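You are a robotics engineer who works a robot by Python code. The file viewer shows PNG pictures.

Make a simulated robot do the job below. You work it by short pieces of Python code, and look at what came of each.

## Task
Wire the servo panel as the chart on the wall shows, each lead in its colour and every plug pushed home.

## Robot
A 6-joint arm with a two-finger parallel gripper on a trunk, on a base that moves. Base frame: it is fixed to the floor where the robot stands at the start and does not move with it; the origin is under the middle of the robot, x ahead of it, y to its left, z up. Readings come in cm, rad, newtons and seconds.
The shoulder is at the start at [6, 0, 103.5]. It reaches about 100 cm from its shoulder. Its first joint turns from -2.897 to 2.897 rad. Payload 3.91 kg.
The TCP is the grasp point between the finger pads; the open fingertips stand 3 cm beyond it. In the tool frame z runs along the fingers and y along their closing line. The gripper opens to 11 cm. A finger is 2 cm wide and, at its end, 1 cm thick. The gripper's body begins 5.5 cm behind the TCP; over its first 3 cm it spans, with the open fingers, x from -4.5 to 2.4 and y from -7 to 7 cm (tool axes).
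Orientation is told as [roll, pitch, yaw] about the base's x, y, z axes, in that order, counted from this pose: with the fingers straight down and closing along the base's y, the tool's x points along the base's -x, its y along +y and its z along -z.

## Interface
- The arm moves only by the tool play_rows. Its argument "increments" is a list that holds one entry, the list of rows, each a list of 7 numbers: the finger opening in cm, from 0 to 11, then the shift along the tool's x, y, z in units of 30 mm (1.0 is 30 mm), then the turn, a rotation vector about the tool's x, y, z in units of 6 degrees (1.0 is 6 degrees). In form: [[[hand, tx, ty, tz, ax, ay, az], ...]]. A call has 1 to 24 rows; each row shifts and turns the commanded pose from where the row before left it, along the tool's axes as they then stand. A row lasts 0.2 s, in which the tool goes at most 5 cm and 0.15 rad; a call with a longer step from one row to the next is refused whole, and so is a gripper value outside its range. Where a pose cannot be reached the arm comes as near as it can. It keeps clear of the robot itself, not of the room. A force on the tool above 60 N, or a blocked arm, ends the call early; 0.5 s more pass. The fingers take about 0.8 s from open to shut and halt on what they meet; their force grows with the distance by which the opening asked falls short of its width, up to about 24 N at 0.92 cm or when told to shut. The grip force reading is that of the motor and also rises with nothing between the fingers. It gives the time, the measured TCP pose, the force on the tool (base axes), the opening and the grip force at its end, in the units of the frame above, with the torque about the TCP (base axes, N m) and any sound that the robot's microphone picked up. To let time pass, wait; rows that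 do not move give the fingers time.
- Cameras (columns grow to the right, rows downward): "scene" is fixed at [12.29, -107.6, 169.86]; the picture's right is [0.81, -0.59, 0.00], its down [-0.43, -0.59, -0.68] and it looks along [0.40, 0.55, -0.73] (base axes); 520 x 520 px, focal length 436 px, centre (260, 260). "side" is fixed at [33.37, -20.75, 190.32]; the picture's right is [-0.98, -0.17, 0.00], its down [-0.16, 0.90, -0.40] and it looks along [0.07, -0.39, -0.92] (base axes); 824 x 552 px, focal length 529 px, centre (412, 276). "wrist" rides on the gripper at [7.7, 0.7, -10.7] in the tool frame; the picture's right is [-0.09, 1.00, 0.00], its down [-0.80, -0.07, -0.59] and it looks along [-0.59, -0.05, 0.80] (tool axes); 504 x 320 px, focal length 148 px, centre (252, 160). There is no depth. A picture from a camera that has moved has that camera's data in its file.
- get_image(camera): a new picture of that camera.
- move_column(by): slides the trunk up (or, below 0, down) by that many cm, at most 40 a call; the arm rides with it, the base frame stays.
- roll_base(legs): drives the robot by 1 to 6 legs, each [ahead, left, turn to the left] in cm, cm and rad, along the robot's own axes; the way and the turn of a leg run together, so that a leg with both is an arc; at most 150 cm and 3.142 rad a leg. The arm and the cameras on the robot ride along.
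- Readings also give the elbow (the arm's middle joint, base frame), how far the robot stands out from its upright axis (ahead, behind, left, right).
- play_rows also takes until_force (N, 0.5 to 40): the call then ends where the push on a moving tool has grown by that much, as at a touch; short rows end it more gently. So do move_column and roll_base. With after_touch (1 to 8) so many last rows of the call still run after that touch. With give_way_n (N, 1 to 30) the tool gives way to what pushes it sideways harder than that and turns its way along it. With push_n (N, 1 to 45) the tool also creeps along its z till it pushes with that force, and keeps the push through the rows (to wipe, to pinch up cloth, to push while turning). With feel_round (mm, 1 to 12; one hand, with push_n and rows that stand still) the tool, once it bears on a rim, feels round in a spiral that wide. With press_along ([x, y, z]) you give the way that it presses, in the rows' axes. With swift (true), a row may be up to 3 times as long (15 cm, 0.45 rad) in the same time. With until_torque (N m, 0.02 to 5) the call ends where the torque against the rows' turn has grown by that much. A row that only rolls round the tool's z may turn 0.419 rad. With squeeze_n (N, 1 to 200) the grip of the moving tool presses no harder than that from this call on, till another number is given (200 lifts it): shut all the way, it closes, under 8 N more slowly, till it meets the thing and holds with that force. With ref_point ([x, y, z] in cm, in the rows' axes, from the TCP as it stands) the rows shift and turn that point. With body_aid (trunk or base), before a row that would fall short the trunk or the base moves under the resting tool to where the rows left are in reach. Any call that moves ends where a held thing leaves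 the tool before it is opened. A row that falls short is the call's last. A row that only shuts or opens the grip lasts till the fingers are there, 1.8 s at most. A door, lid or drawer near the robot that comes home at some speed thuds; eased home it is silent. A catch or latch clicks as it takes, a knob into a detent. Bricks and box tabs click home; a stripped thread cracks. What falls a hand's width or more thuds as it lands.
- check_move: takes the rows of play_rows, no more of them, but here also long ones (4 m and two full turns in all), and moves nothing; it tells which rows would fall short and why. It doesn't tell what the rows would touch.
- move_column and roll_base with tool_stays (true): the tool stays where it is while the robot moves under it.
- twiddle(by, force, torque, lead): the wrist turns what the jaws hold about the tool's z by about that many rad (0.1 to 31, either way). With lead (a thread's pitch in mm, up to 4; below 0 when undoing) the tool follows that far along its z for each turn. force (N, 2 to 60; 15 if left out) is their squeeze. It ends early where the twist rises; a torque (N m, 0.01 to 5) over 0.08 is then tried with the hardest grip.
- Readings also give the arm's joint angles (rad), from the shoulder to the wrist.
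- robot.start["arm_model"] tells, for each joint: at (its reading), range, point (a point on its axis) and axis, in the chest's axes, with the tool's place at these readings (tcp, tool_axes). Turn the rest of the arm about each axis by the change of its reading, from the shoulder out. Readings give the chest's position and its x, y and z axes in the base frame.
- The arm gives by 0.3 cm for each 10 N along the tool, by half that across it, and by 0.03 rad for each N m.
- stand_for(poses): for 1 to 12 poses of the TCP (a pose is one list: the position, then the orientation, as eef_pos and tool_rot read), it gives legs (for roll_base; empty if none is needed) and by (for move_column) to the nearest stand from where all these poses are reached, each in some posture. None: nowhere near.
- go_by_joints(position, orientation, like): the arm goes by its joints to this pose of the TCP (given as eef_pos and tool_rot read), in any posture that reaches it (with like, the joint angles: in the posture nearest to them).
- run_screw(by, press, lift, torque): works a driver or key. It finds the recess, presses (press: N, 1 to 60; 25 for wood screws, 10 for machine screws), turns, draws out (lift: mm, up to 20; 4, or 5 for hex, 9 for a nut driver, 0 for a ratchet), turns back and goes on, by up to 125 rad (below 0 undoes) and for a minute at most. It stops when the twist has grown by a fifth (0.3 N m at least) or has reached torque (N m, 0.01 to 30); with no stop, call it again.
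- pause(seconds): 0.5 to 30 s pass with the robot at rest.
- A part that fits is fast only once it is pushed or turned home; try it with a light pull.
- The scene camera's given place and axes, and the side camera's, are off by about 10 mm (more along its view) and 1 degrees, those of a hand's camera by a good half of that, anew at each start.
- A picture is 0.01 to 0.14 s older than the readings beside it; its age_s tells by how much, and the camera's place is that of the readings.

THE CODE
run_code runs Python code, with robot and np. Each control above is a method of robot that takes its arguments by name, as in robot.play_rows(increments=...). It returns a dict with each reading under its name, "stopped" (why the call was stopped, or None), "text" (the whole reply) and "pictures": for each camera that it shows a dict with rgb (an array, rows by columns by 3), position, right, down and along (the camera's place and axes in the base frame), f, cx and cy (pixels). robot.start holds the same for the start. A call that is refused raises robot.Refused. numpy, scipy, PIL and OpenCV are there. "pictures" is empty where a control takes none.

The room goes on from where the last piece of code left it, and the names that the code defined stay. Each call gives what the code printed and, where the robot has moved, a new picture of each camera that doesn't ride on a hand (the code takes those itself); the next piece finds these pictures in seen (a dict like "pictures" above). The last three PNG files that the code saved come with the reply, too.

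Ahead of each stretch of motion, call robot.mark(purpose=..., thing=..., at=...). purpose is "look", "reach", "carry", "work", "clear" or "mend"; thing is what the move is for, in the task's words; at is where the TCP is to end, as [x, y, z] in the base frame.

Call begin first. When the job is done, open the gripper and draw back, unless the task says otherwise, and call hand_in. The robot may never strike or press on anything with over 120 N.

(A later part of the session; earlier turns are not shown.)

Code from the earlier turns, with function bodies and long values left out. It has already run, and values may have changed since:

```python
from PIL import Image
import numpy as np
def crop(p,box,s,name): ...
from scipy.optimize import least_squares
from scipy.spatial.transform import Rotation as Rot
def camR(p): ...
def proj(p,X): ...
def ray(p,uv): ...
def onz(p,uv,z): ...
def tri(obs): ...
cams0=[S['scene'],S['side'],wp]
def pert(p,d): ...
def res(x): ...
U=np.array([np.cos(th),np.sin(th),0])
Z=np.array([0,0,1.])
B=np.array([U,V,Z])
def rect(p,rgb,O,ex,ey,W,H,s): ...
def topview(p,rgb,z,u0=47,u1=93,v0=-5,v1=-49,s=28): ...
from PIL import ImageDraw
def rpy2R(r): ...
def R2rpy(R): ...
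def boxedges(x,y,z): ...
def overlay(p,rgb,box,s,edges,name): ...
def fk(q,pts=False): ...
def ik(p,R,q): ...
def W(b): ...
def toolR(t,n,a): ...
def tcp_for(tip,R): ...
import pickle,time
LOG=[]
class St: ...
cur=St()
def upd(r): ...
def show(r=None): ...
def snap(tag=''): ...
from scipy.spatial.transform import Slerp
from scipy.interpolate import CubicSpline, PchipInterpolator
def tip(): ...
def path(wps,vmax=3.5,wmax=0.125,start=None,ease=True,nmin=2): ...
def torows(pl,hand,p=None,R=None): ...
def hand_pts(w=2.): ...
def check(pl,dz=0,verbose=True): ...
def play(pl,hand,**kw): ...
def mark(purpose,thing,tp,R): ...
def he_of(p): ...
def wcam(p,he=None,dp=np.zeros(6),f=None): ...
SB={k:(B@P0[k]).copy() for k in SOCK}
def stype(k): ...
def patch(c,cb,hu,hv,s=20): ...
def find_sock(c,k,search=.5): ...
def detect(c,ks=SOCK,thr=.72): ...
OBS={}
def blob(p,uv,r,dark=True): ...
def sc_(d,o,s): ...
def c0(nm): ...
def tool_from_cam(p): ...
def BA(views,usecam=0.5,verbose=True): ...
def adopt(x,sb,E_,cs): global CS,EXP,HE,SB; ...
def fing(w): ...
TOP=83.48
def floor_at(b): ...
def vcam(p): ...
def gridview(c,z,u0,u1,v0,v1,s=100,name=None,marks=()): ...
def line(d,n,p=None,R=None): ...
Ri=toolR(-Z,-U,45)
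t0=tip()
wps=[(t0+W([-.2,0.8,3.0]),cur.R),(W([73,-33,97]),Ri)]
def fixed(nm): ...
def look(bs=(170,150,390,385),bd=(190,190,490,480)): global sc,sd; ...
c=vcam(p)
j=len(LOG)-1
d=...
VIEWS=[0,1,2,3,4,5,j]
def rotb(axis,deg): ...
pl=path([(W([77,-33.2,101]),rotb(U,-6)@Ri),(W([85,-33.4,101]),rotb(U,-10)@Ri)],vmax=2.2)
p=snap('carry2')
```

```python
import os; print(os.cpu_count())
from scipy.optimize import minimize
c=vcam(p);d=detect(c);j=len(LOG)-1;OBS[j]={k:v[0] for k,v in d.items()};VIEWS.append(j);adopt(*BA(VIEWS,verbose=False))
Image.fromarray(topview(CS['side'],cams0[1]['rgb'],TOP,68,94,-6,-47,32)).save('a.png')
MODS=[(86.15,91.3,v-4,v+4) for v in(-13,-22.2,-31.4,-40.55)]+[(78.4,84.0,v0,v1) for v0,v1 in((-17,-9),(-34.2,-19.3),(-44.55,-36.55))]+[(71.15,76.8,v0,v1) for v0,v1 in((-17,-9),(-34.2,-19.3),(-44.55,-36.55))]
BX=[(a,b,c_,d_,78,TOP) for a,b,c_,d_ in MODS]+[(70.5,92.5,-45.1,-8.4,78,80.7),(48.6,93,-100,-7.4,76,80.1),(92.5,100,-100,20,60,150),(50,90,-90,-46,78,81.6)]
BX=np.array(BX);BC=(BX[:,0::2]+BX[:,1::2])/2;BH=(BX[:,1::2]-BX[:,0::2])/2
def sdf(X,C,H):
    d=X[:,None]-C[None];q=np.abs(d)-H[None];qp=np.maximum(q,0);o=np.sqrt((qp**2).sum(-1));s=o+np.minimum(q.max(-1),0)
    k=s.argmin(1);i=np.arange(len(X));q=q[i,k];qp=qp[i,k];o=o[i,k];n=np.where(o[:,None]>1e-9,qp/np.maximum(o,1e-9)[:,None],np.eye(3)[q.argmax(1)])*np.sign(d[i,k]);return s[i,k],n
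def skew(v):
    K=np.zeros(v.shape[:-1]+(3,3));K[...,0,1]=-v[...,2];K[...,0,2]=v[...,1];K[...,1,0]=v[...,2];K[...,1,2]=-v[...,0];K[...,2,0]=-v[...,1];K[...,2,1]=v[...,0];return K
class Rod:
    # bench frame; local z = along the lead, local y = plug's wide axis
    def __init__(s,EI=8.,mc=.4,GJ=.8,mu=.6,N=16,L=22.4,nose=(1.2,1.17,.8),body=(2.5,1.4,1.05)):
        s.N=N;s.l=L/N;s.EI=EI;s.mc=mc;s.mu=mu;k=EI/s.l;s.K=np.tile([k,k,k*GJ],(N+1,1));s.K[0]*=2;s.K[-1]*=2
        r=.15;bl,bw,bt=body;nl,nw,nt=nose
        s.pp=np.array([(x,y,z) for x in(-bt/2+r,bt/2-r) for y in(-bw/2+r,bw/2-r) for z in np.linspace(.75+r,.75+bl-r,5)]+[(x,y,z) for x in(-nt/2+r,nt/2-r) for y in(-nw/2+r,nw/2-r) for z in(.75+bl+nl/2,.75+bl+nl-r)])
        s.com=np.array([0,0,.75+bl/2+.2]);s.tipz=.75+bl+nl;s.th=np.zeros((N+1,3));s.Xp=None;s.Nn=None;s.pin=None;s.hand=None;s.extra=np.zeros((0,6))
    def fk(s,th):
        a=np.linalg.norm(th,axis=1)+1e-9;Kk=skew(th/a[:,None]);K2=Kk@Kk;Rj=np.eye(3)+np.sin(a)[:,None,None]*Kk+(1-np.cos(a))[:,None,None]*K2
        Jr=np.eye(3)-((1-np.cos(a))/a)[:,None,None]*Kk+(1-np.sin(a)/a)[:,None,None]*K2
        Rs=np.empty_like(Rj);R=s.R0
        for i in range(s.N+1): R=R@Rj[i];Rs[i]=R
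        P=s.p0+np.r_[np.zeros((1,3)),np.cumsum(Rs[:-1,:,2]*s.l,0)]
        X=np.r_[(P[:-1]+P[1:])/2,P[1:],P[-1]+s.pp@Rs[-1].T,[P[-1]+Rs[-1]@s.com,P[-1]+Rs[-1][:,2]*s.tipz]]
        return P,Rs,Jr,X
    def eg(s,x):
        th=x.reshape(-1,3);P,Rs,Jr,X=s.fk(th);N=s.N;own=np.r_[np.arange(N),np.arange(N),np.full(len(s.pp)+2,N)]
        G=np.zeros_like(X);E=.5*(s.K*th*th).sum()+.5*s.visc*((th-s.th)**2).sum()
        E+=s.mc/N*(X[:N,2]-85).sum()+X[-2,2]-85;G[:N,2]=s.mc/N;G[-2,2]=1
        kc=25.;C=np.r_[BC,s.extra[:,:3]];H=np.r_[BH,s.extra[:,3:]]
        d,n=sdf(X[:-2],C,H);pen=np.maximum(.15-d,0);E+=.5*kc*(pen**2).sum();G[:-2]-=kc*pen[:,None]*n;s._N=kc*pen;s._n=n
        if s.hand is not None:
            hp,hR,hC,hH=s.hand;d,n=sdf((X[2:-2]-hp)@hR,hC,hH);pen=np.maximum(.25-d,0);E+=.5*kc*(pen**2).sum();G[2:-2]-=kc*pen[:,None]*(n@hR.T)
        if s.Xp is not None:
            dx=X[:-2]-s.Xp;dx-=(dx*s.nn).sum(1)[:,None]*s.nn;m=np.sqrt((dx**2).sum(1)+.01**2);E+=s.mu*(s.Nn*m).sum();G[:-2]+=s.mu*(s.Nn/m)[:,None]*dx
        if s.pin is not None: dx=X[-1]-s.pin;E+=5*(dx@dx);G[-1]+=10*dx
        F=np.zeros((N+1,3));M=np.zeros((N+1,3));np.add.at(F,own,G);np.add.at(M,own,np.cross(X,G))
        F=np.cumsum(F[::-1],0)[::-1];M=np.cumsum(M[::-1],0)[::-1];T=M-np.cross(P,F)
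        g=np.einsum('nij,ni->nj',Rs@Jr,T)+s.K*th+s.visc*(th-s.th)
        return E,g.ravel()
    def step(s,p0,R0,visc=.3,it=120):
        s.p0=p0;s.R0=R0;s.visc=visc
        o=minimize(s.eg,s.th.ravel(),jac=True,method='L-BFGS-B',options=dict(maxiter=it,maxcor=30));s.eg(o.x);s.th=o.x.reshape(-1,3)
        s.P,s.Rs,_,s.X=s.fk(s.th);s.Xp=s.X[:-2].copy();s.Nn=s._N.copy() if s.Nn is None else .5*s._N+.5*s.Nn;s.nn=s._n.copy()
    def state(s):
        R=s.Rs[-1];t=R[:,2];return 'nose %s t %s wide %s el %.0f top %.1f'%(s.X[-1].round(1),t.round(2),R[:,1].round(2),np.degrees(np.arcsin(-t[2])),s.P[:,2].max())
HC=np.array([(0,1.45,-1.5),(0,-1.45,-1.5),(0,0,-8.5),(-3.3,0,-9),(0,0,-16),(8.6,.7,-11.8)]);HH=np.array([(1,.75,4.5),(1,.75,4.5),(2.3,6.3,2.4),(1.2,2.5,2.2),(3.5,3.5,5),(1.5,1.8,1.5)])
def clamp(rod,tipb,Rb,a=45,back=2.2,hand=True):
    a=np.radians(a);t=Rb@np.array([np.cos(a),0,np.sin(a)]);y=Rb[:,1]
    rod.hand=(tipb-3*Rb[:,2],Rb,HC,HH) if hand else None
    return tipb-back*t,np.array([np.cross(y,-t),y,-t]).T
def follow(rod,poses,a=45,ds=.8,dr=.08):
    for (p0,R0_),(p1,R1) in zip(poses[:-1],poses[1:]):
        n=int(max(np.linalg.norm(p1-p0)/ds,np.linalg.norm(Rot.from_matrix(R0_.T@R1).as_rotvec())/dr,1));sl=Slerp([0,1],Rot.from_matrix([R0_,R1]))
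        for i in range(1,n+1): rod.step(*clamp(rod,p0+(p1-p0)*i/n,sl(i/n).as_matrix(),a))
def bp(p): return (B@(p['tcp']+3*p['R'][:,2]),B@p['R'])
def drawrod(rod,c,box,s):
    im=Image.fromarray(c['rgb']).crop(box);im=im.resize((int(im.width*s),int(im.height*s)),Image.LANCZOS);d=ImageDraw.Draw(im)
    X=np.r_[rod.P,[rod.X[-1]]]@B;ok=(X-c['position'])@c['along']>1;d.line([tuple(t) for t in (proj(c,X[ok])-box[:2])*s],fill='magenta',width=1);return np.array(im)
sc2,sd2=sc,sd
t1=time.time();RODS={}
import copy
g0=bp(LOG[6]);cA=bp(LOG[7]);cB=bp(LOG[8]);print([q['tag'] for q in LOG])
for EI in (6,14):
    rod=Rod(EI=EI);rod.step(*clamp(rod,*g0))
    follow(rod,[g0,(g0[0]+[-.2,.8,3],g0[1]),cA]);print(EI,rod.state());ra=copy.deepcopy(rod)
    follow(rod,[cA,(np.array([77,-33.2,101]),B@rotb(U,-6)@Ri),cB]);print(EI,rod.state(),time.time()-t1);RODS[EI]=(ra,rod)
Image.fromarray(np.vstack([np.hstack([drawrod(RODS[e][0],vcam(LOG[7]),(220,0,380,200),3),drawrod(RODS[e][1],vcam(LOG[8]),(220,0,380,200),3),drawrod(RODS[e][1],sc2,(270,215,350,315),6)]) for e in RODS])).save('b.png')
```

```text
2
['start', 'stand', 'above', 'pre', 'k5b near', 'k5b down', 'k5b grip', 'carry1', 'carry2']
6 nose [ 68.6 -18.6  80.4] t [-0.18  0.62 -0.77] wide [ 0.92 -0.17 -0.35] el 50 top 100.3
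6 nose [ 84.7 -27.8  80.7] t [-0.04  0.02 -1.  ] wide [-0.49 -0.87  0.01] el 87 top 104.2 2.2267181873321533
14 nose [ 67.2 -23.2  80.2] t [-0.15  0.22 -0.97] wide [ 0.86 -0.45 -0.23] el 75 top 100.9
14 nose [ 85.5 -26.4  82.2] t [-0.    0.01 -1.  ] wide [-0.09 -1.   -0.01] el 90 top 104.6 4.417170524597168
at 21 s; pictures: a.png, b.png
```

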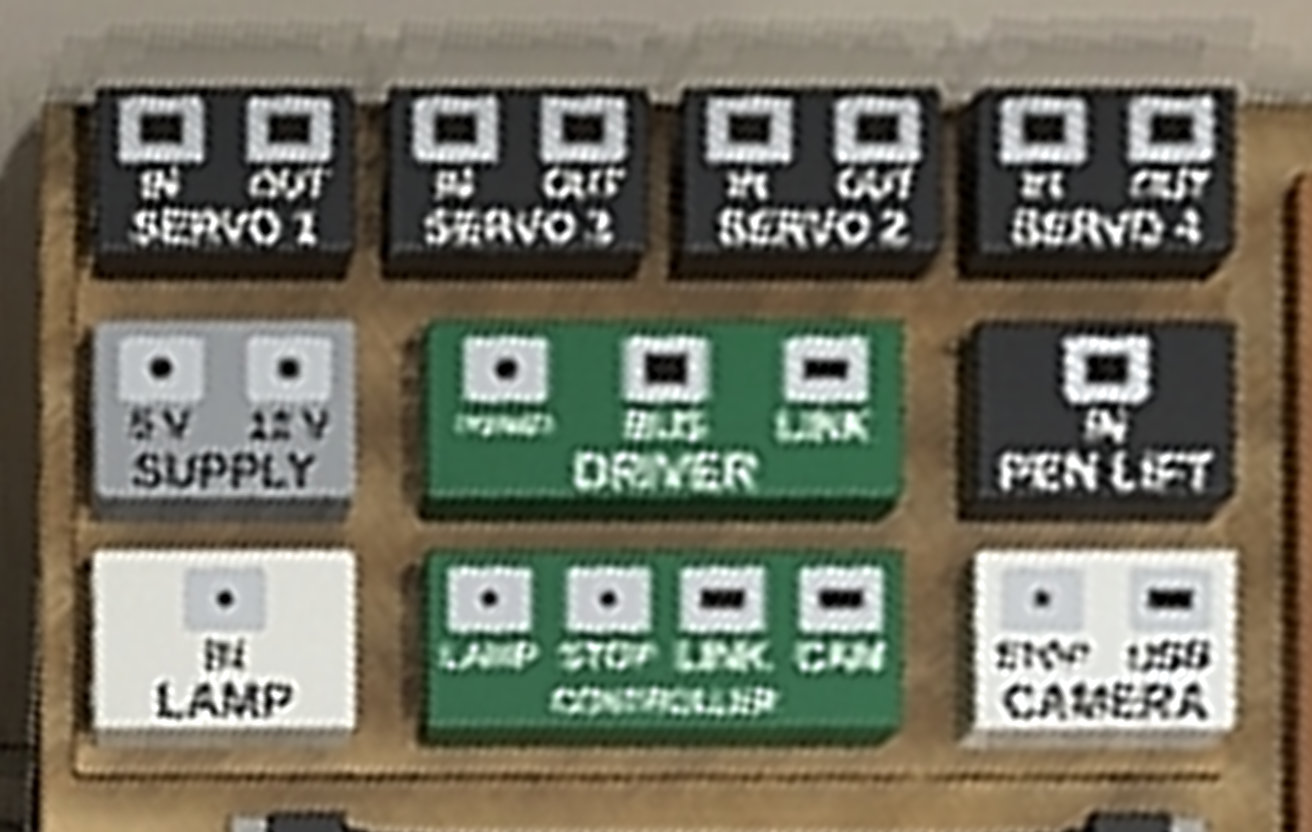

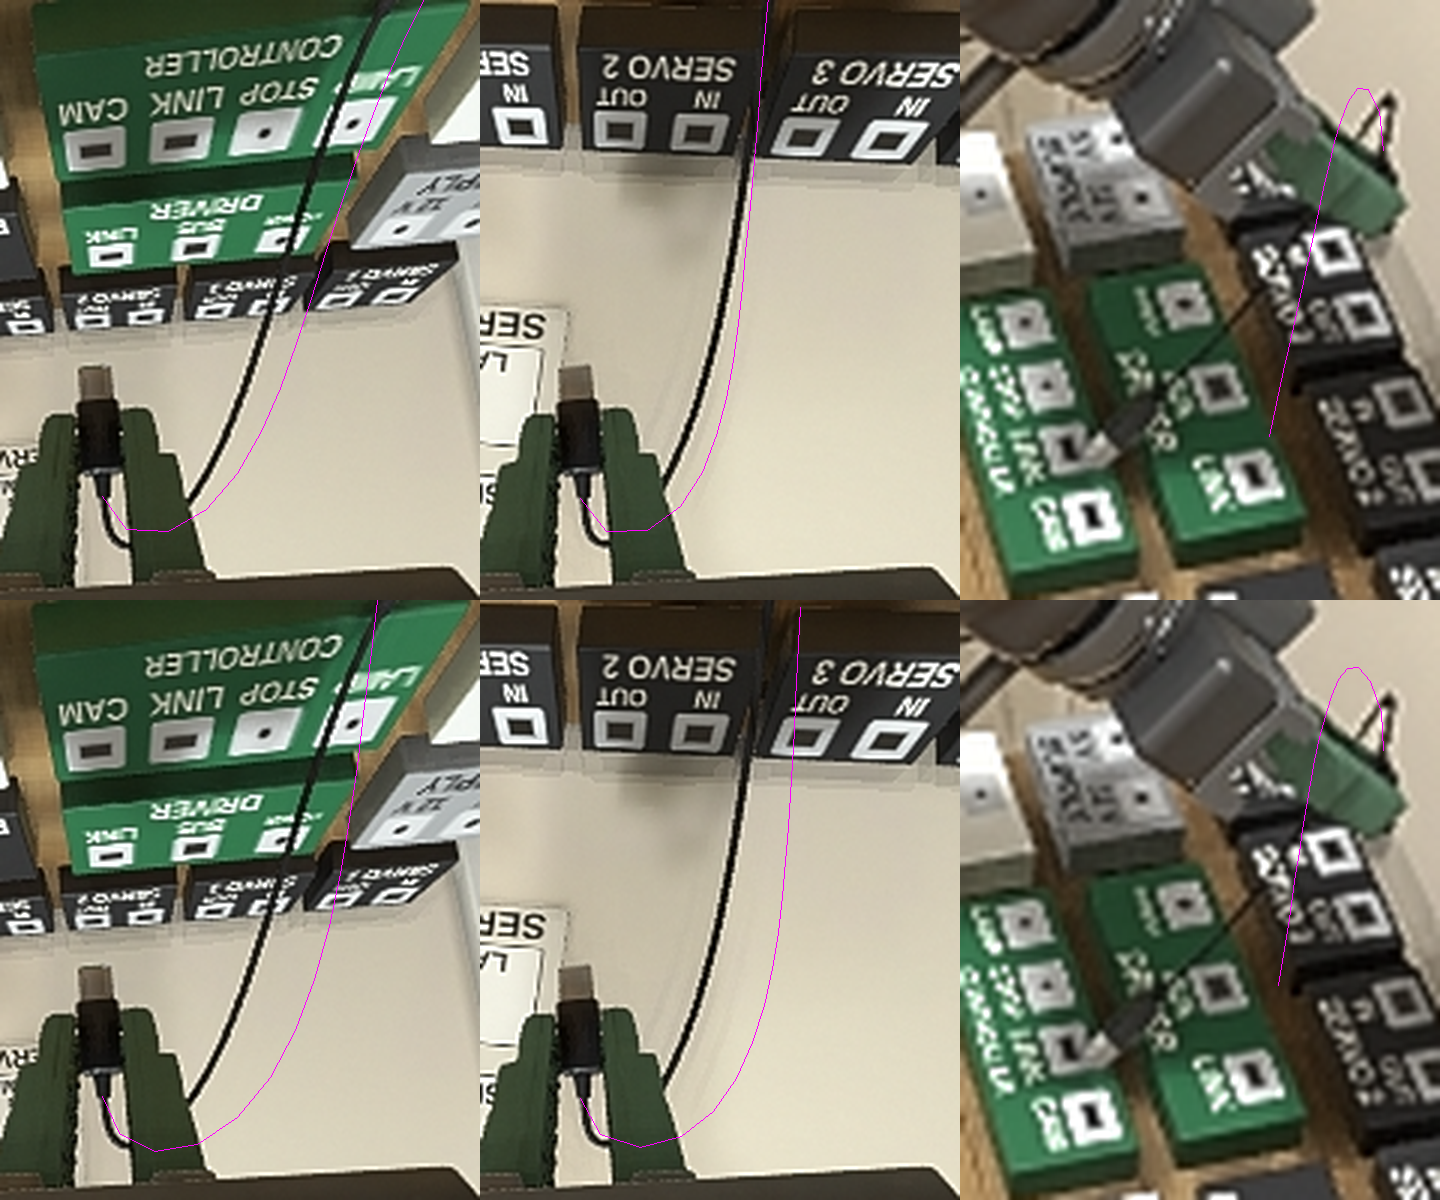

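```python
r=upd(robot.pause(seconds=1.5));print(r['mean force']);show()
p=snap('carry2b');look((270,215,360,315),(200,200,400,410));crop(sc,(270,215,360,315),12,'a.png');crop(p,(150,0,454,220),4,'c.png')
```

```text
[-0.12, 0.25, -0.19]
t 22.8 tip [ 85.2  -33.44 101.  ] F [-0.04  0.09  0.  ] T [ 0.   -0.01  0.01] w 1.39 24.4 q [ 0.47  0.39  1.24 -0.12  0.72 -0.07] ch 82.5 stop None
at 23 s; pictures: scene, side, b.png, a.png, c.png
```

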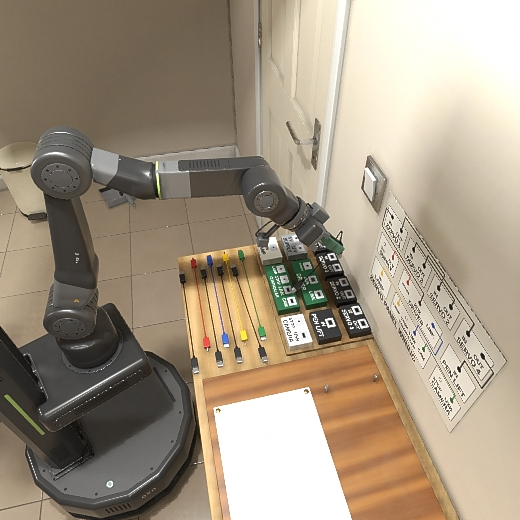

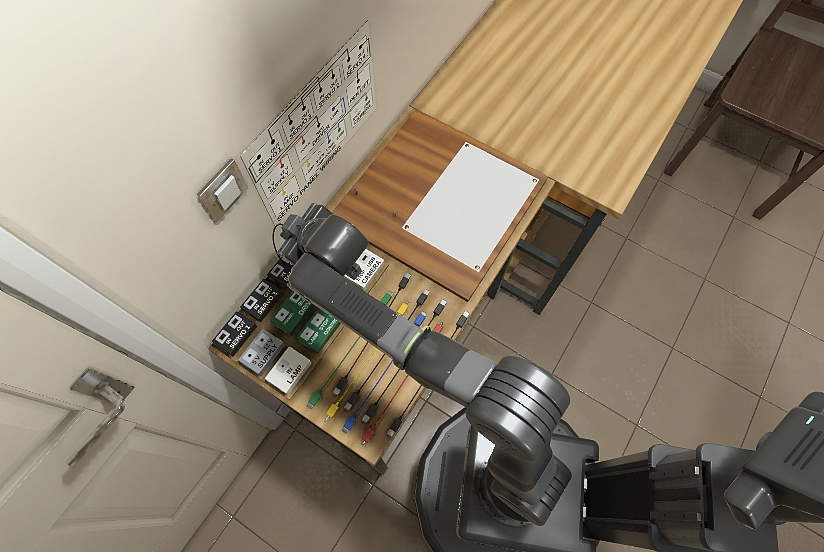

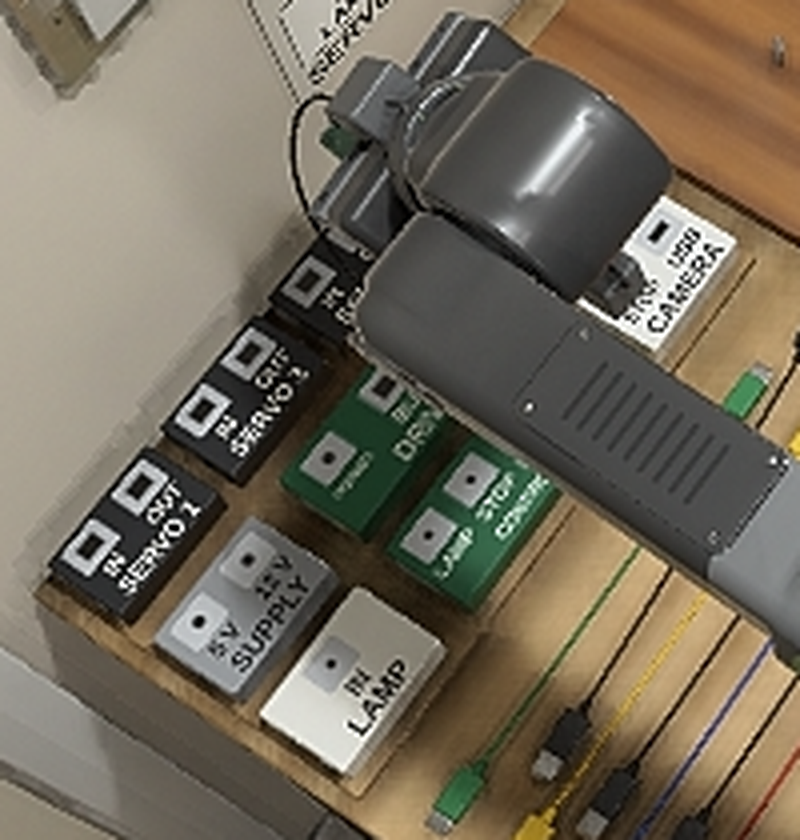

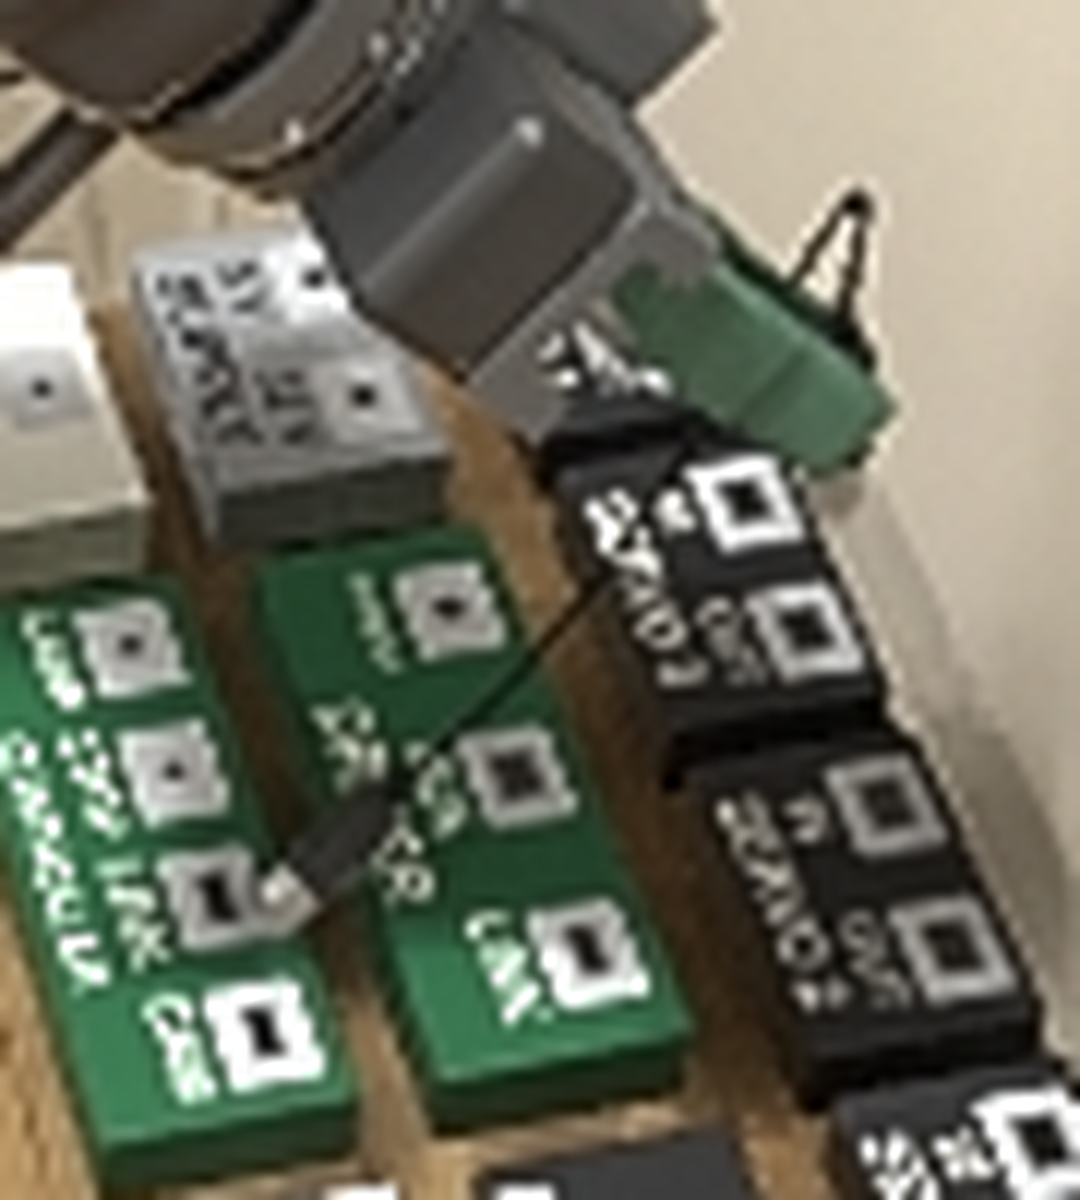

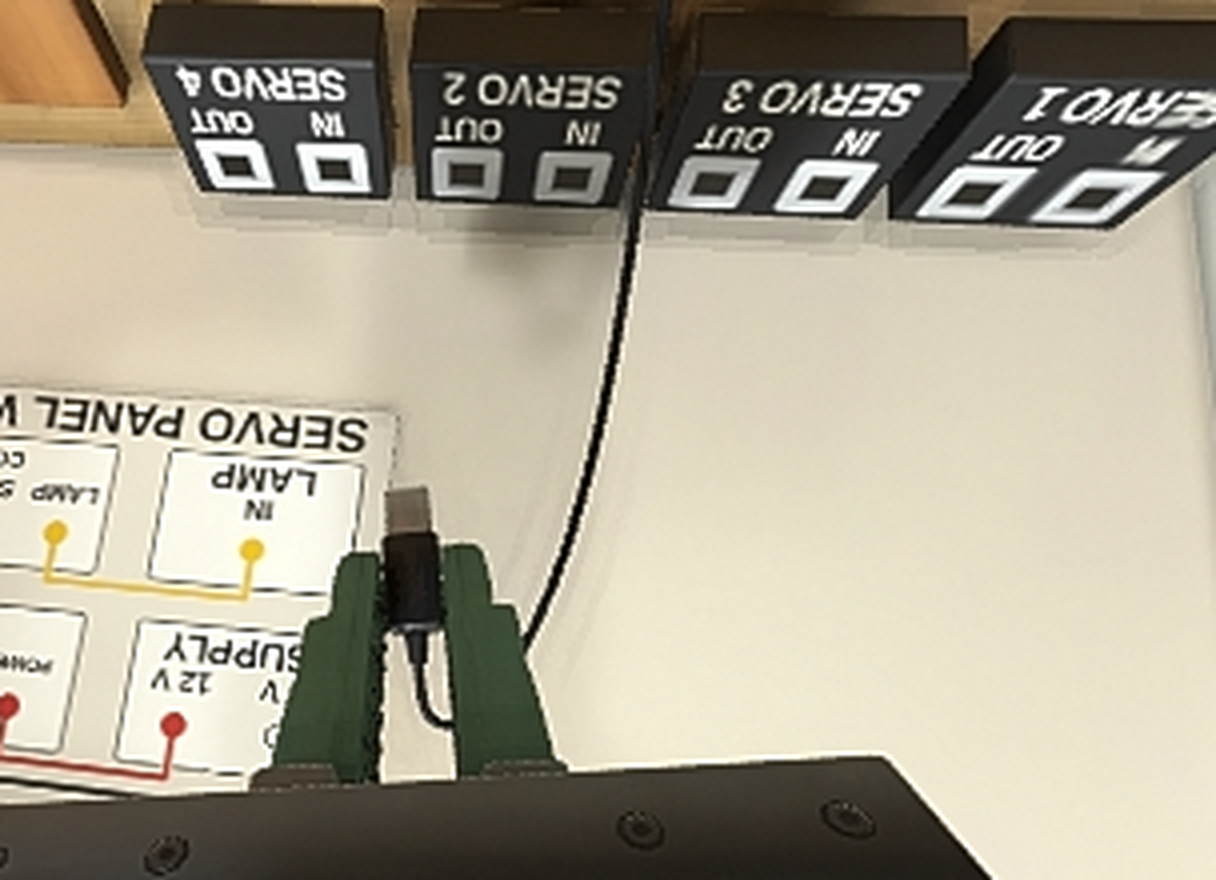

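```python
def pts(l,o,s): return np.array(l)/s+o
DA=[(vcam(LOG[7]),pts([(617,650),(622,690),(635,720),(652,729),(735,665),(775,600),(810,515),(840,420),(870,320),(900,220),(935,125),(975,25),(990,0)],(100,0),4),1),
(CS['side'],pts([(235,118),(185,180),(155,260),(148,370),(160,490),(192,630),(225,780),(238,850),(247,915)],(305,255),10),2),
(CS['scene'],pts([(490,500),(497,400),(520,320),(525,280),(490,300),(410,410),(190,650),(120,700)],(260,235),18),2)]
DB=[(vcam(LOG[8]),pts([(418,660),(420,690),(432,718),(452,724),(527,645),(565,560),(597,450),(620,330),(635,210),(650,100),(665,0)],(150,0),4),1),
(CS['scene'],pts([(850,310),(862,205),(830,220),(795,275),(680,465),(600,590),(530,660),(460,725),(400,780),(340,845),(285,905)],(270,215),12),2),
(CS['side'],pts([(330,98),(305,102),(293,130),(296,180),(318,230)],(200,200),4),2)]
def curve_res(Pb,D):
    t=np.r_[0,np.cumsum(np.linalg.norm(np.diff(Pb,axis=0),axis=1))];X=CubicSpline(t,Pb)(np.linspace(0,t[-1],500))@B;r=[]
    for c,uv,w in D:
        q=proj(c,X);r.append(w*np.sqrt(((uv[:,None]-q[None])**2).sum(-1).min(1)))
    return np.concatenate(r)
def solve_pin(EI,mc,pose,pin,init,GJ=.8,k0=2):
    rod=Rod(EI=EI,mc=mc,mu=0,GJ=GJ);rod.K[0]*=k0/2;rod.th=init.copy();rod.pin=np.array(pin);rod.step(*clamp(rod,*pose,hand=False),visc=0,it=600);return rod
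nB=B@onz(CS['scene'],(270+275/12,215+915/12),TOP+.3);print(nB)
for EI in (1.5,3,6,12):
  for mc in (.4,1.5):
    e=EI*(1+mc)/1.4
    rb=solve_pin(e,mc,cB,nB,RODS[6][1].th,k0=6)
    print(EI,mc,rb.state(),np.sqrt(np.mean(curve_res(np.r_[rb.P,[rb.X[-1]]],DB)**2)).round(2),'pin force',(10*(rb.pin-rb.X[-1])))
# free-form 3D shape from the pictures
for D,pose,rod in((DA,cA,RODS[14][0]),(DB,cB,rb)):
    p0,R0_=clamp(rod,*pose);Pi=np.r_[rod.P,[rod.X[-1]]][1:]
    def rs(x):
        Pb=np.r_[[p0],x.reshape(-1,3)];l=np.linalg.norm(np.diff(Pb,axis=0),axis=1);tt=np.diff(Pb,axis=0)/l[:,None]
        return np.r_[curve_res(Pb,D),(l-np.r_[[1.4]*16,4.45])*10,(np.diff(np.r_[[R0_[:,2]],tt],axis=0)*1.5).ravel()]
    o=least_squares(rs,Pi.ravel(),max_nfev=60);print(o.cost);print(np.r_[[p0],o.x.reshape(-1,3)].T)
```

```text
[ 76.27 -29.6   83.78]
1.5 0.4 nose [ 76.3 -29.6  83.8] t [-0.93  0.04 -0.36] wide [-0.04 -1.   -0.  ] el 21 top 104.4 8.96 pin force [-0.06  0.01 -0.13]
1.5 1.5 nose [ 76.3 -29.6  83.8] t [-0.94  0.08 -0.33] wide [-0.08 -1.   -0.  ] el 20 top 104.4 10.71 pin force [-0.09  0.01 -0.17]
3 0.4 nose [ 76.3 -29.6  83.7] t [-0.79 -0.09 -0.61] wide [ 0.13 -0.99 -0.01] el 38 top 104.5 5.11 pin force [-0.06  0.    0.48]
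3 1.5 nose [ 76.3 -29.6  83.7] t [-0.83 -0.05 -0.55] wide [ 0.06 -1.   -0.01] el 33 top 104.5 5.19 pin force [-0.09  0.    0.33]
6 0.4 nose [ 76.3 -29.6  83.7] t [-0.46 -0.11 -0.88] wide [ 0.86 -0.3  -0.41] el 62 top 105.0 11.56 pin force [-0.08 -0.02  0.5 ]
6 1.5 nose [ 76.3 -29.6  83.7] t [-0.57 -0.15 -0.81] wide [ 0.6  -0.75 -0.28] el 54 top 104.8 9.03 pin force [-0.13 -0.03  0.35]
12 0.4 nose [ 76.3 -29.6  83.8] t [-0.28 -0.05 -0.96] wide [ 0.96  0.07 -0.29] el 73 top 105.1 14.03 pin force [-0.21 -0.04  0.02]
12 1.5 nose [ 76.3 -29.6  83.8] t [-0.31 -0.07 -0.95] wide [ 0.95 -0.06 -0.31] el 71 top 105.1 13.79 pin force [-0.3  -0.08 -0.11]
16.73863559777597
[[ 73.1   73.55  74.2   74.43  74.53  74.44  74.21  74.11  73.84  73.37  73.02  72.62  72.21  71.74  71.3   70.87  70.41  70.1 ]
 [-32.81 -32.46 -31.19 -30.09 -29.2  -28.39 -27.71 -27.16 -26.69 -26.12 -25.71 -25.2  -24.78 -24.33 -23.67 -23.1  -22.47 -21.51]
 [ 98.96 100.31 100.53  99.61  98.47  97.28  96.02  94.68  93.34  92.1   90.76  89.47  88.15  86.87  85.66  84.42  83.21  78.84]]
6.830835798285628
[[ 85.2   85.36  86.14  85.92  85.84  85.75  85.43  85.1   84.76  84.45  84.02  83.44  82.74  81.82  80.9   79.83  78.77  75.47]
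 [-33.06 -32.39 -31.27 -30.59 -29.94 -29.54 -29.14 -28.96 -28.83 -28.72 -28.69 -28.73 -28.84 -28.91 -29.   -29.15 -29.41 -30.54]
 [103.18 104.44 104.18 102.97 101.71 100.35  99.03  97.67  96.3   94.93  93.59  92.3   91.08  90.01  88.95  88.04  87.16  84.37]]
at 23 s; pictures: none, as the robot has not moved
```

```python
best=None
def fitres(x,ret=False):
    EI,mc,GJ=np.exp(x[:3])
    rb=solve_pin(EI,mc,cB,np.r_[x[3:5],TOP+.3],fitres.ib,GJ=GJ,k0=6);ra=solve_pin(EI,mc,cA,np.r_[x[5:7],80.4],fitres.ia,GJ=GJ,k0=6)
    r=np.r_[curve_res(np.r_[rb.P,[rb.X[-1]]],DB),curve_res(np.r_[ra.P,[ra.X[-1]]],DA)]
    return (ra,rb,r) if ret else np.sqrt(np.mean(r**2))
fitres.ib=solve_pin(3,.4,cB,nB,RODS[6][1].th,k0=6).th;fitres.ia=RODS[14][0].th
x0=np.r_[np.log([3.5,.5,.8]),76.3,-29.6,68.5,-21.5]
o=minimize(fitres,x0,method='Nelder-Mead',options=dict(maxfev=160,initial_simplex=np.r_[[x0],x0+np.diag([.4,.8,-1.2,.6,.6,1,1])]))
print(o.fun,np.exp(o.x[:3]),o.x[3:]);ra,rb,r=fitres(o.x,True);print(ra.state(),rb.state())
Image.fromarray(np.hstack([drawrod(ra,vcam(LOG[7]),(220,0,380,200),3),drawrod(rb,vcam(LOG[8]),(220,0,380,200),3),drawrod(rb,sc2,(270,215,350,315),6)])).save('b.png')
```

```text
7.221048630508038 [2.07 0.1  0.43] [ 76.81 -29.3   69.95 -19.45]
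nose [ 69.9 -19.5  80.4] t [-0.16  0.7  -0.69] wide [ 0.15 -0.67 -0.72] el 44 top 100.6 nose [ 76.8 -29.3  83.7] t [-0.8  -0.05 -0.6 ] wide [ 0.42 -0.76 -0.5 ] el 37 top 104.6
at 23 s; pictures: b.png
```

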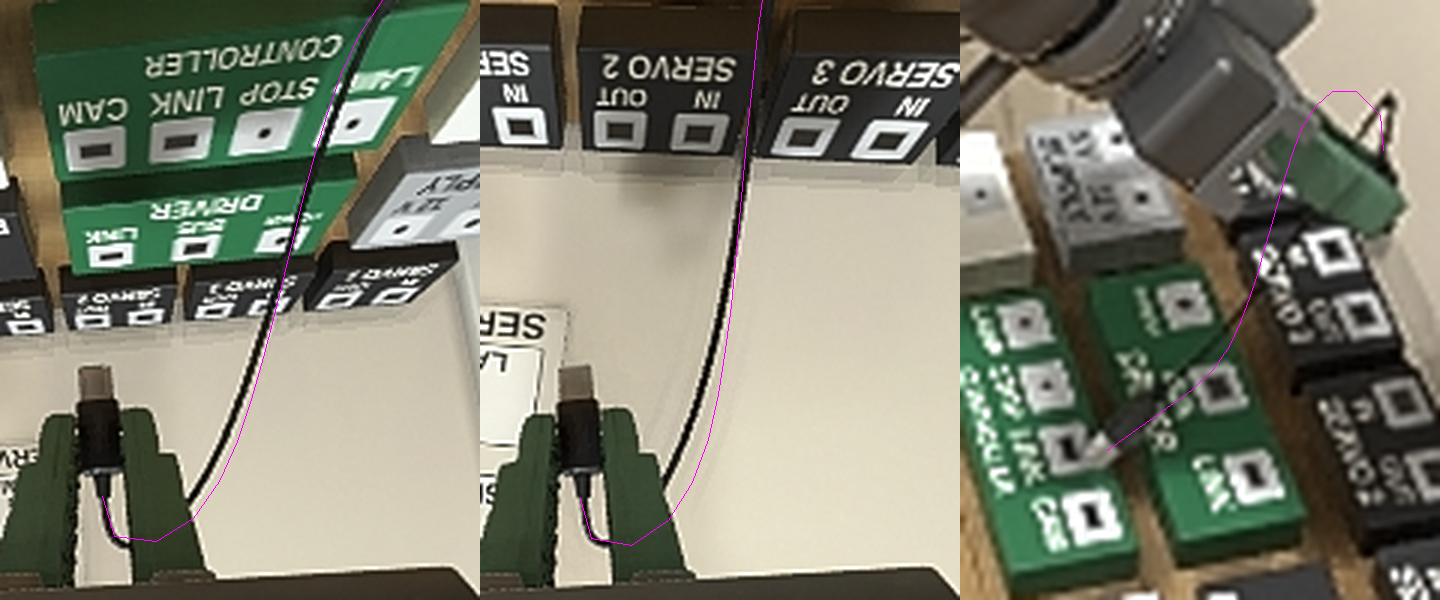

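```python
def bez(c4,n=60):
    t=np.linspace(0,1,n)[:,None];return (1-t)**3*c4[0]+3*t*(1-t)**2*c4[1]+3*t*t*(1-t)*c4[2]+t**3*c4[3]
out=[]
for D,pose,end,cams in((DA,cA,[70.3,-22.5,83.5],[(vcam(LOG[7]),(220,0,380,200),3)]),(DB,cB,[78.7,-29.4,86.5],[(vcam(LOG[8]),(220,0,380,200),3),(sc2,(270,215,350,315),6)])):
    p0,R0_=clamp(rod,*pose,back=1.5)
    def cv(x):
        d=x[4:7]/np.linalg.norm(x[4:7]);c4=np.array([p0+R0_[:,2]*x[7],p0+R0_[:,2]*x[0],x[1:4]+x[4:7],x[1:4]]);return np.r_[bez(c4),[x[1:4]-d*3.7]],c4
    o=least_squares(lambda x:np.r_[curve_res(cv(x)[0],D),x[7]*2,(x[3]-end[2])*.5],np.r_[8,end,1,-1,7,0]);Pb,c4=cv(o.x)
    print(np.sqrt(np.mean(o.fun**2)),o.x,'h2',np.linalg.norm(o.x[4:7]),'len',np.linalg.norm(np.diff(Pb[:-1],axis=0),axis=1).sum(),'chord',np.linalg.norm(c4[3]-c4[0]),'nose',Pb[-1])
    fake=St();fake.P=Pb[:-1];fake.X=Pb
    out+=[drawrod(fake,*a) for a in cams]
Image.fromarray(np.hstack(out)).save('b.png')
```

```text
1.2668466031832182 [  4.95  69.4  -21.52  79.7    8.68  -7.74  23.28  -0.11] h2 26.027163679923426 len 27.8899369197789 chord 21.94730301475888 nose [ 68.17 -20.42  76.39]
0.8131448013634281 [ 12.51  54.47 -40.22  85.49  38.75  19.17 -10.58  -0.28] h2 44.507915327736434 len 51.021520214849346 chord 35.677353357705094 nose [ 51.25 -41.81  86.37]
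at 23 s; pictures: b.png
```

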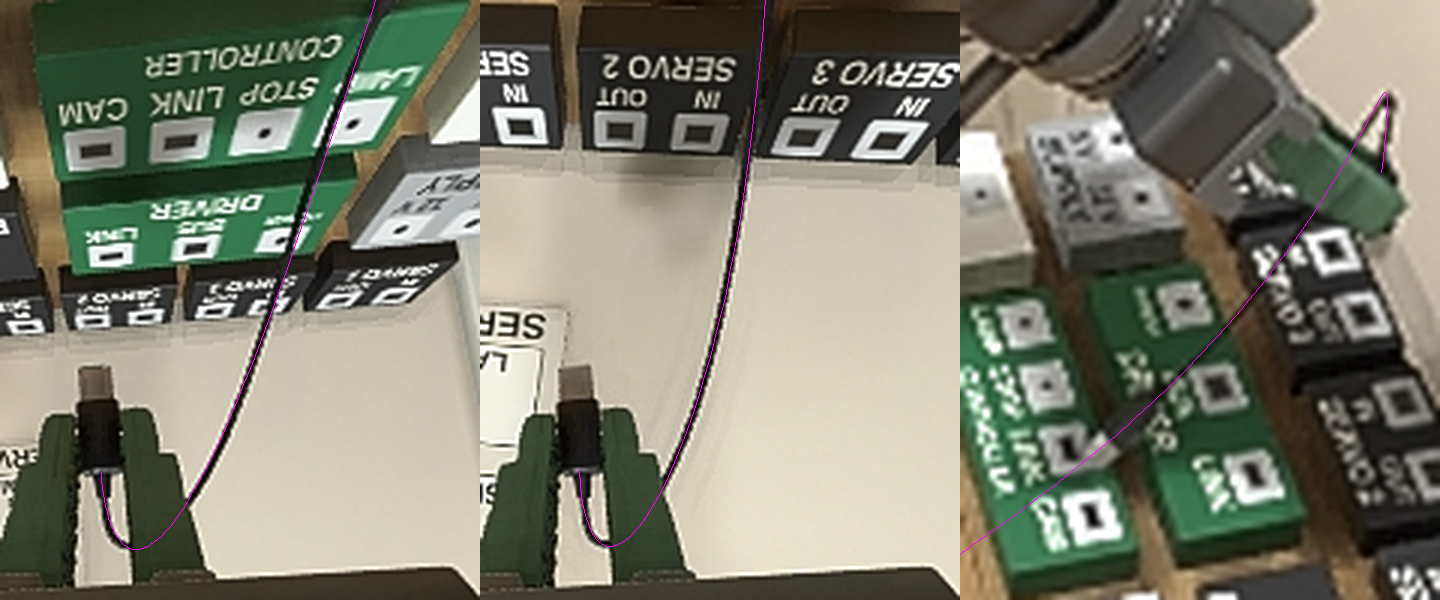

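```python
out=[]
ENDS=[[(CS['side'],(305+24.7,255+91.5),2.0)],[(CS['scene'],(270+345/12,215+845/12),1.25),(CS['scene'],(270+275/12,215+915/12),3.7)]]
for D,pose,end,cams,en in((DA,cA,[70.3,-22.5,83.5],[(vcam(LOG[7]),(220,0,380,200),3)],ENDS[0]),(DB,cB,[78.7,-29.4,86.5],[(vcam(LOG[8]),(220,0,380,200),3),(sc2,(270,215,350,315),6)],ENDS[1])):
    p0,R0_=clamp(rod,*pose,back=1.5)
    def cv(x):
        d=x[4:7]/np.linalg.norm(x[4:7]);c4=np.array([p0+R0_[:,2]*x[7],p0+R0_[:,2]*x[0],x[1:4]+x[4:7],x[1:4]]);return np.r_[bez(c4),[x[1:4]-d*3.7]],c4,d
    def rs(x):
        Pb,c4,d=cv(x);return np.r_[curve_res(Pb,D),x[7]*1,np.concatenate([2*(proj(c,W(c4[3]-d*l))[0]-uv) for c,uv,l in en])]
    o=least_squares(rs,np.r_[8,end,1,-1,7,0]);Pb,c4,d=cv(o.x)
    print(np.sqrt(np.mean(o.fun**2)),o.x,'h2',np.linalg.norm(o.x[4:7]),'len',np.linalg.norm(np.diff(Pb[:-1],axis=0),axis=1).sum(),'chord',np.linalg.norm(c4[3]-c4[0]),'nose',Pb[-1],'d',d)
    fake=St();fake.P=Pb[:-1];fake.X=Pb
    out+=[drawrod(fake,*a) for a in cams]
Image.fromarray(np.hstack(out)).save('b.png')
```

```text
1.239237288020069 [  3.95  70.73 -22.71  83.22   6.87  -7.13  20.45   0.31] h2 22.720075364680685 len 23.5002525975821 chord 18.532068919992643 nose [ 69.61 -21.55  79.89] d [ 0.3  -0.31  0.9 ]
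5.084483321527734 [ 12.09  67.74 -56.13 118.9   16.19  41.58 -64.57   0.73] h2 78.4888169130744 len 63.594228567188004 chord 32.920015529037684 nose [ 66.97 -58.09 121.94] d [ 0.21  0.53 -0.82]
at 23 s; pictures: b.png
```

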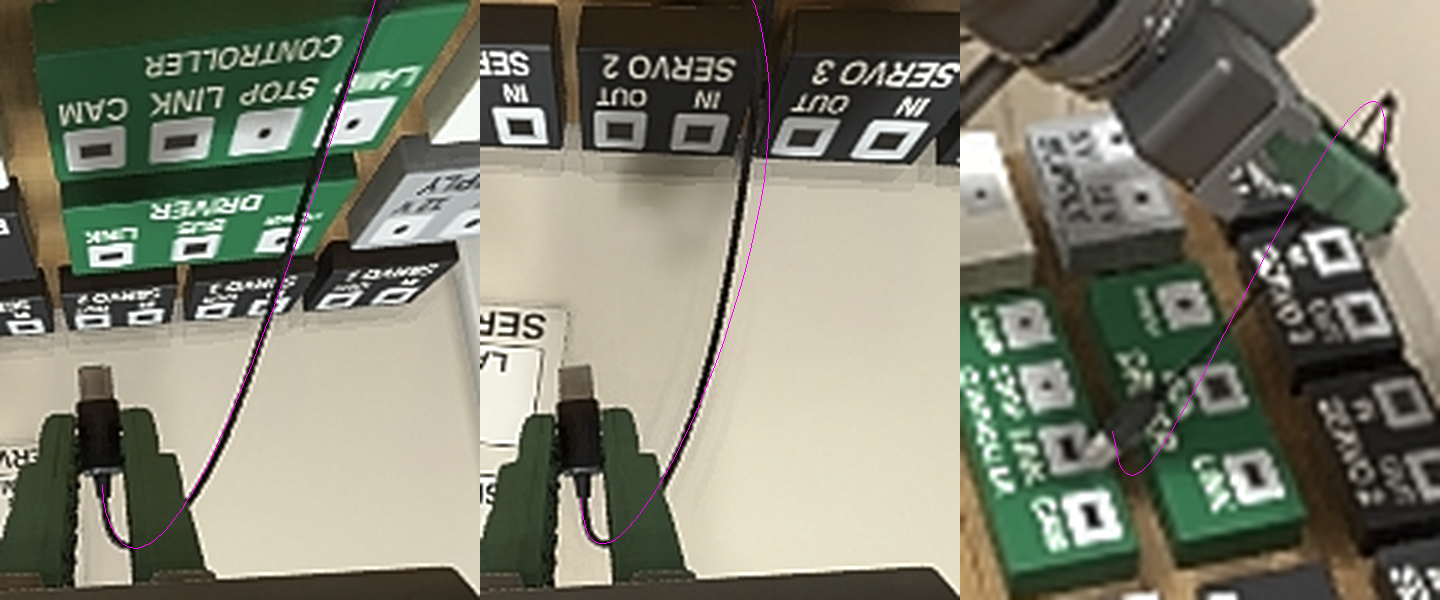

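```python
mark('carry','first black lead, free plug onto the controller',W([72.5,-24.5,105.8]),Ri)
pl=path([(W([78.5,-31,104.8]),rotb(U,-7)@Ri),(W([72.5,-24.5,105.8]),rotb(U,-5)@Ri)],vmax=1.8);check(pl)
r=play(pl,0);show()
p=snap('carry3');look((210,170,380,365),(200,200,400,410));crop(p,(150,0,454,220),4,'c.png')
```

```text
{'n': 11.0, 'wall': 10.8, 'floor': 21.2, 'lim': 1.16, 'j6': (0.73, 0.81), 'dq': 0.05, 'err': 0.0} qend [ 0.28  0.07  1.49 -0.21  0.81  0.18]
t 26.1 tip [ 72.5  -24.41 105.81] F [-0.1  0.5  0.1] T [ 0.   -0.01  0.02] w 1.39 23.6 q [ 0.27  0.06  1.5  -0.22  0.81  0.18] ch 82.5 stop None
at 26 s; pictures: scene, side, a.png, b.png, c.png
```

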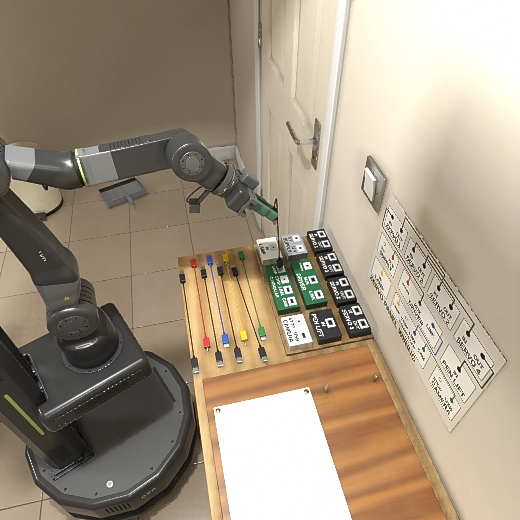

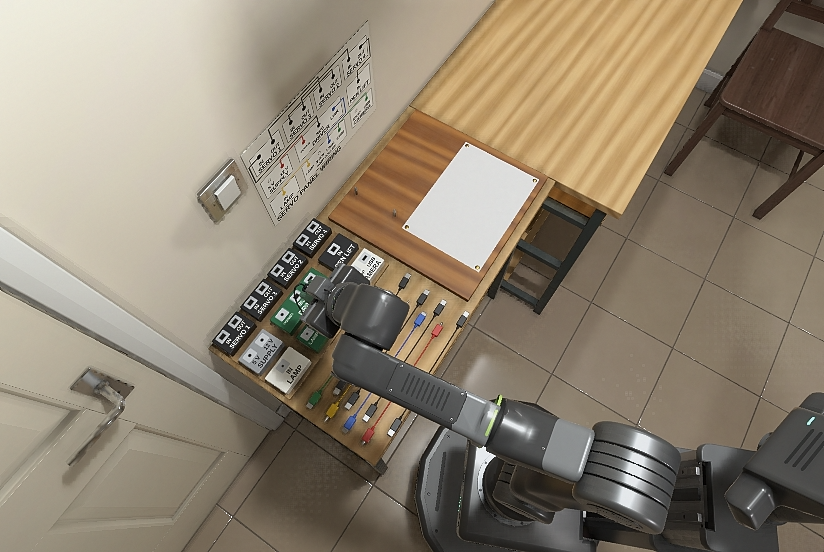

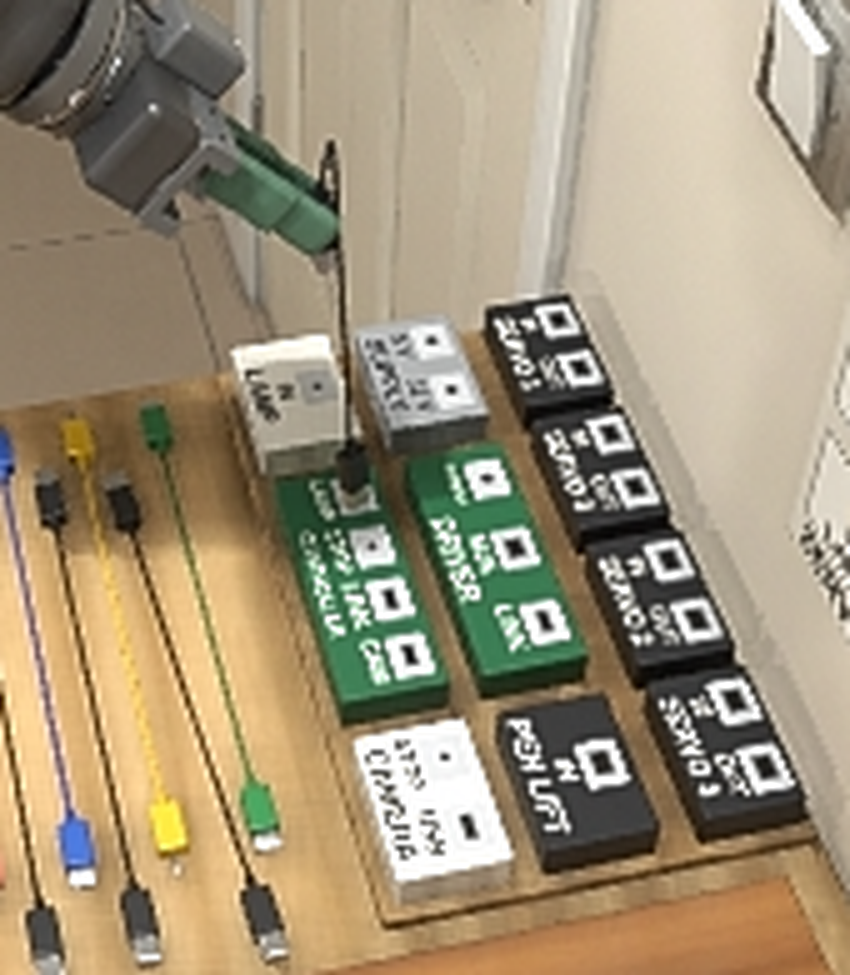

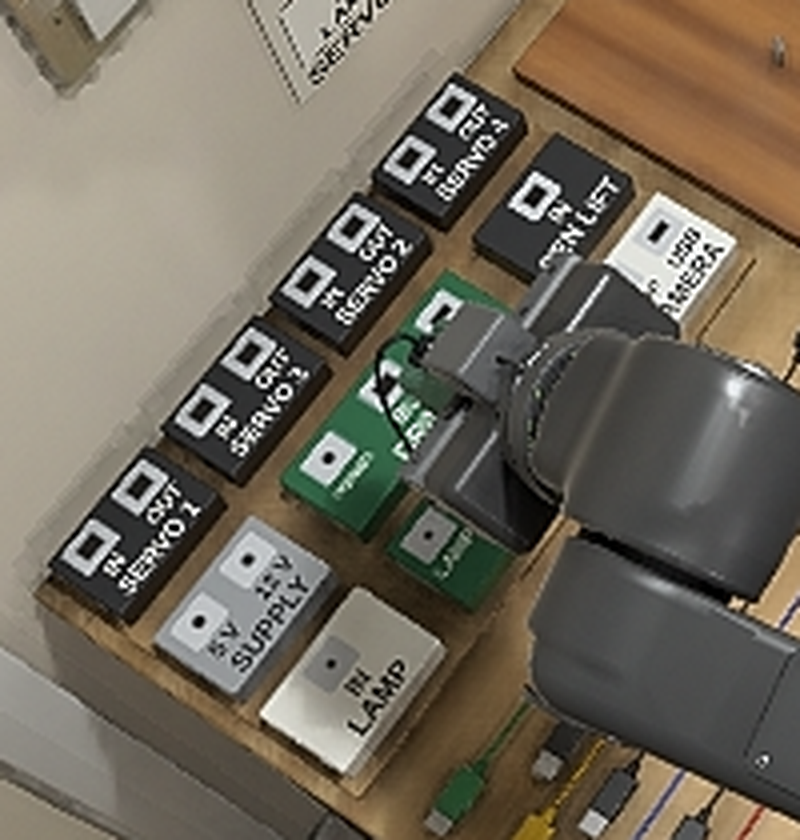

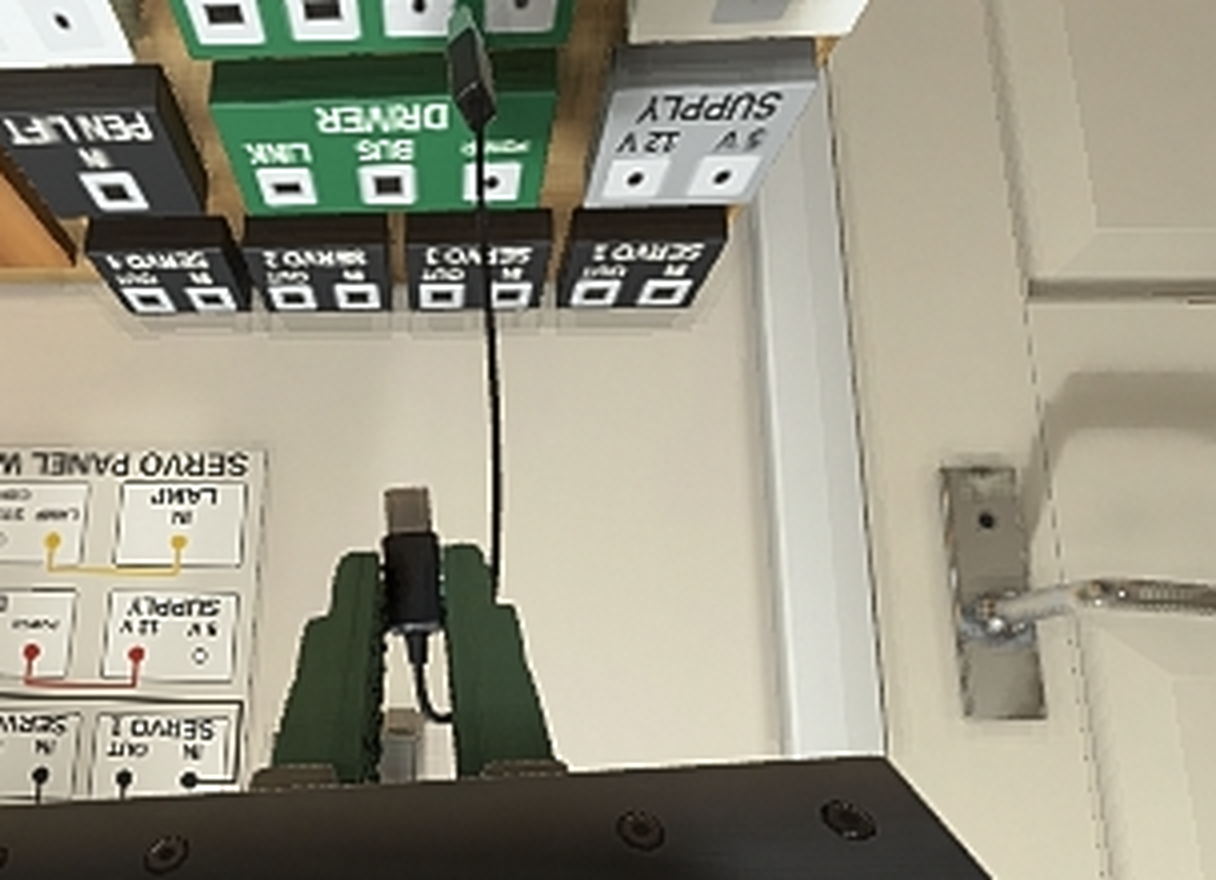

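```python
c=vcam(p)
for a,b in(((267.5,18.7),(280.6,263)),((265.2,3),(281,270)),((270,33),(280.2,257.5))):
    X=tri([(c,a),(sc,b)]);print(B@X,proj(c,X)-a,proj(sc,X)-b)
crop(p,(245,0,290,45),20,'a.png');crop(sc,(265,245,295,280),25,'b.png')
```

```text
[ 74.61 -23.03  87.7 ] [[0.24 0.76]] [[-0.21  0.28]]
[ 74.63 -23.35  85.25] [[0.47 1.71]] [[-0.46  0.54]]
[ 74.65 -22.74  89.67] [[-0.33 -0.9 ]] [[ 0.21 -0.34]]
at 26 s; pictures: a.png, b.png
```

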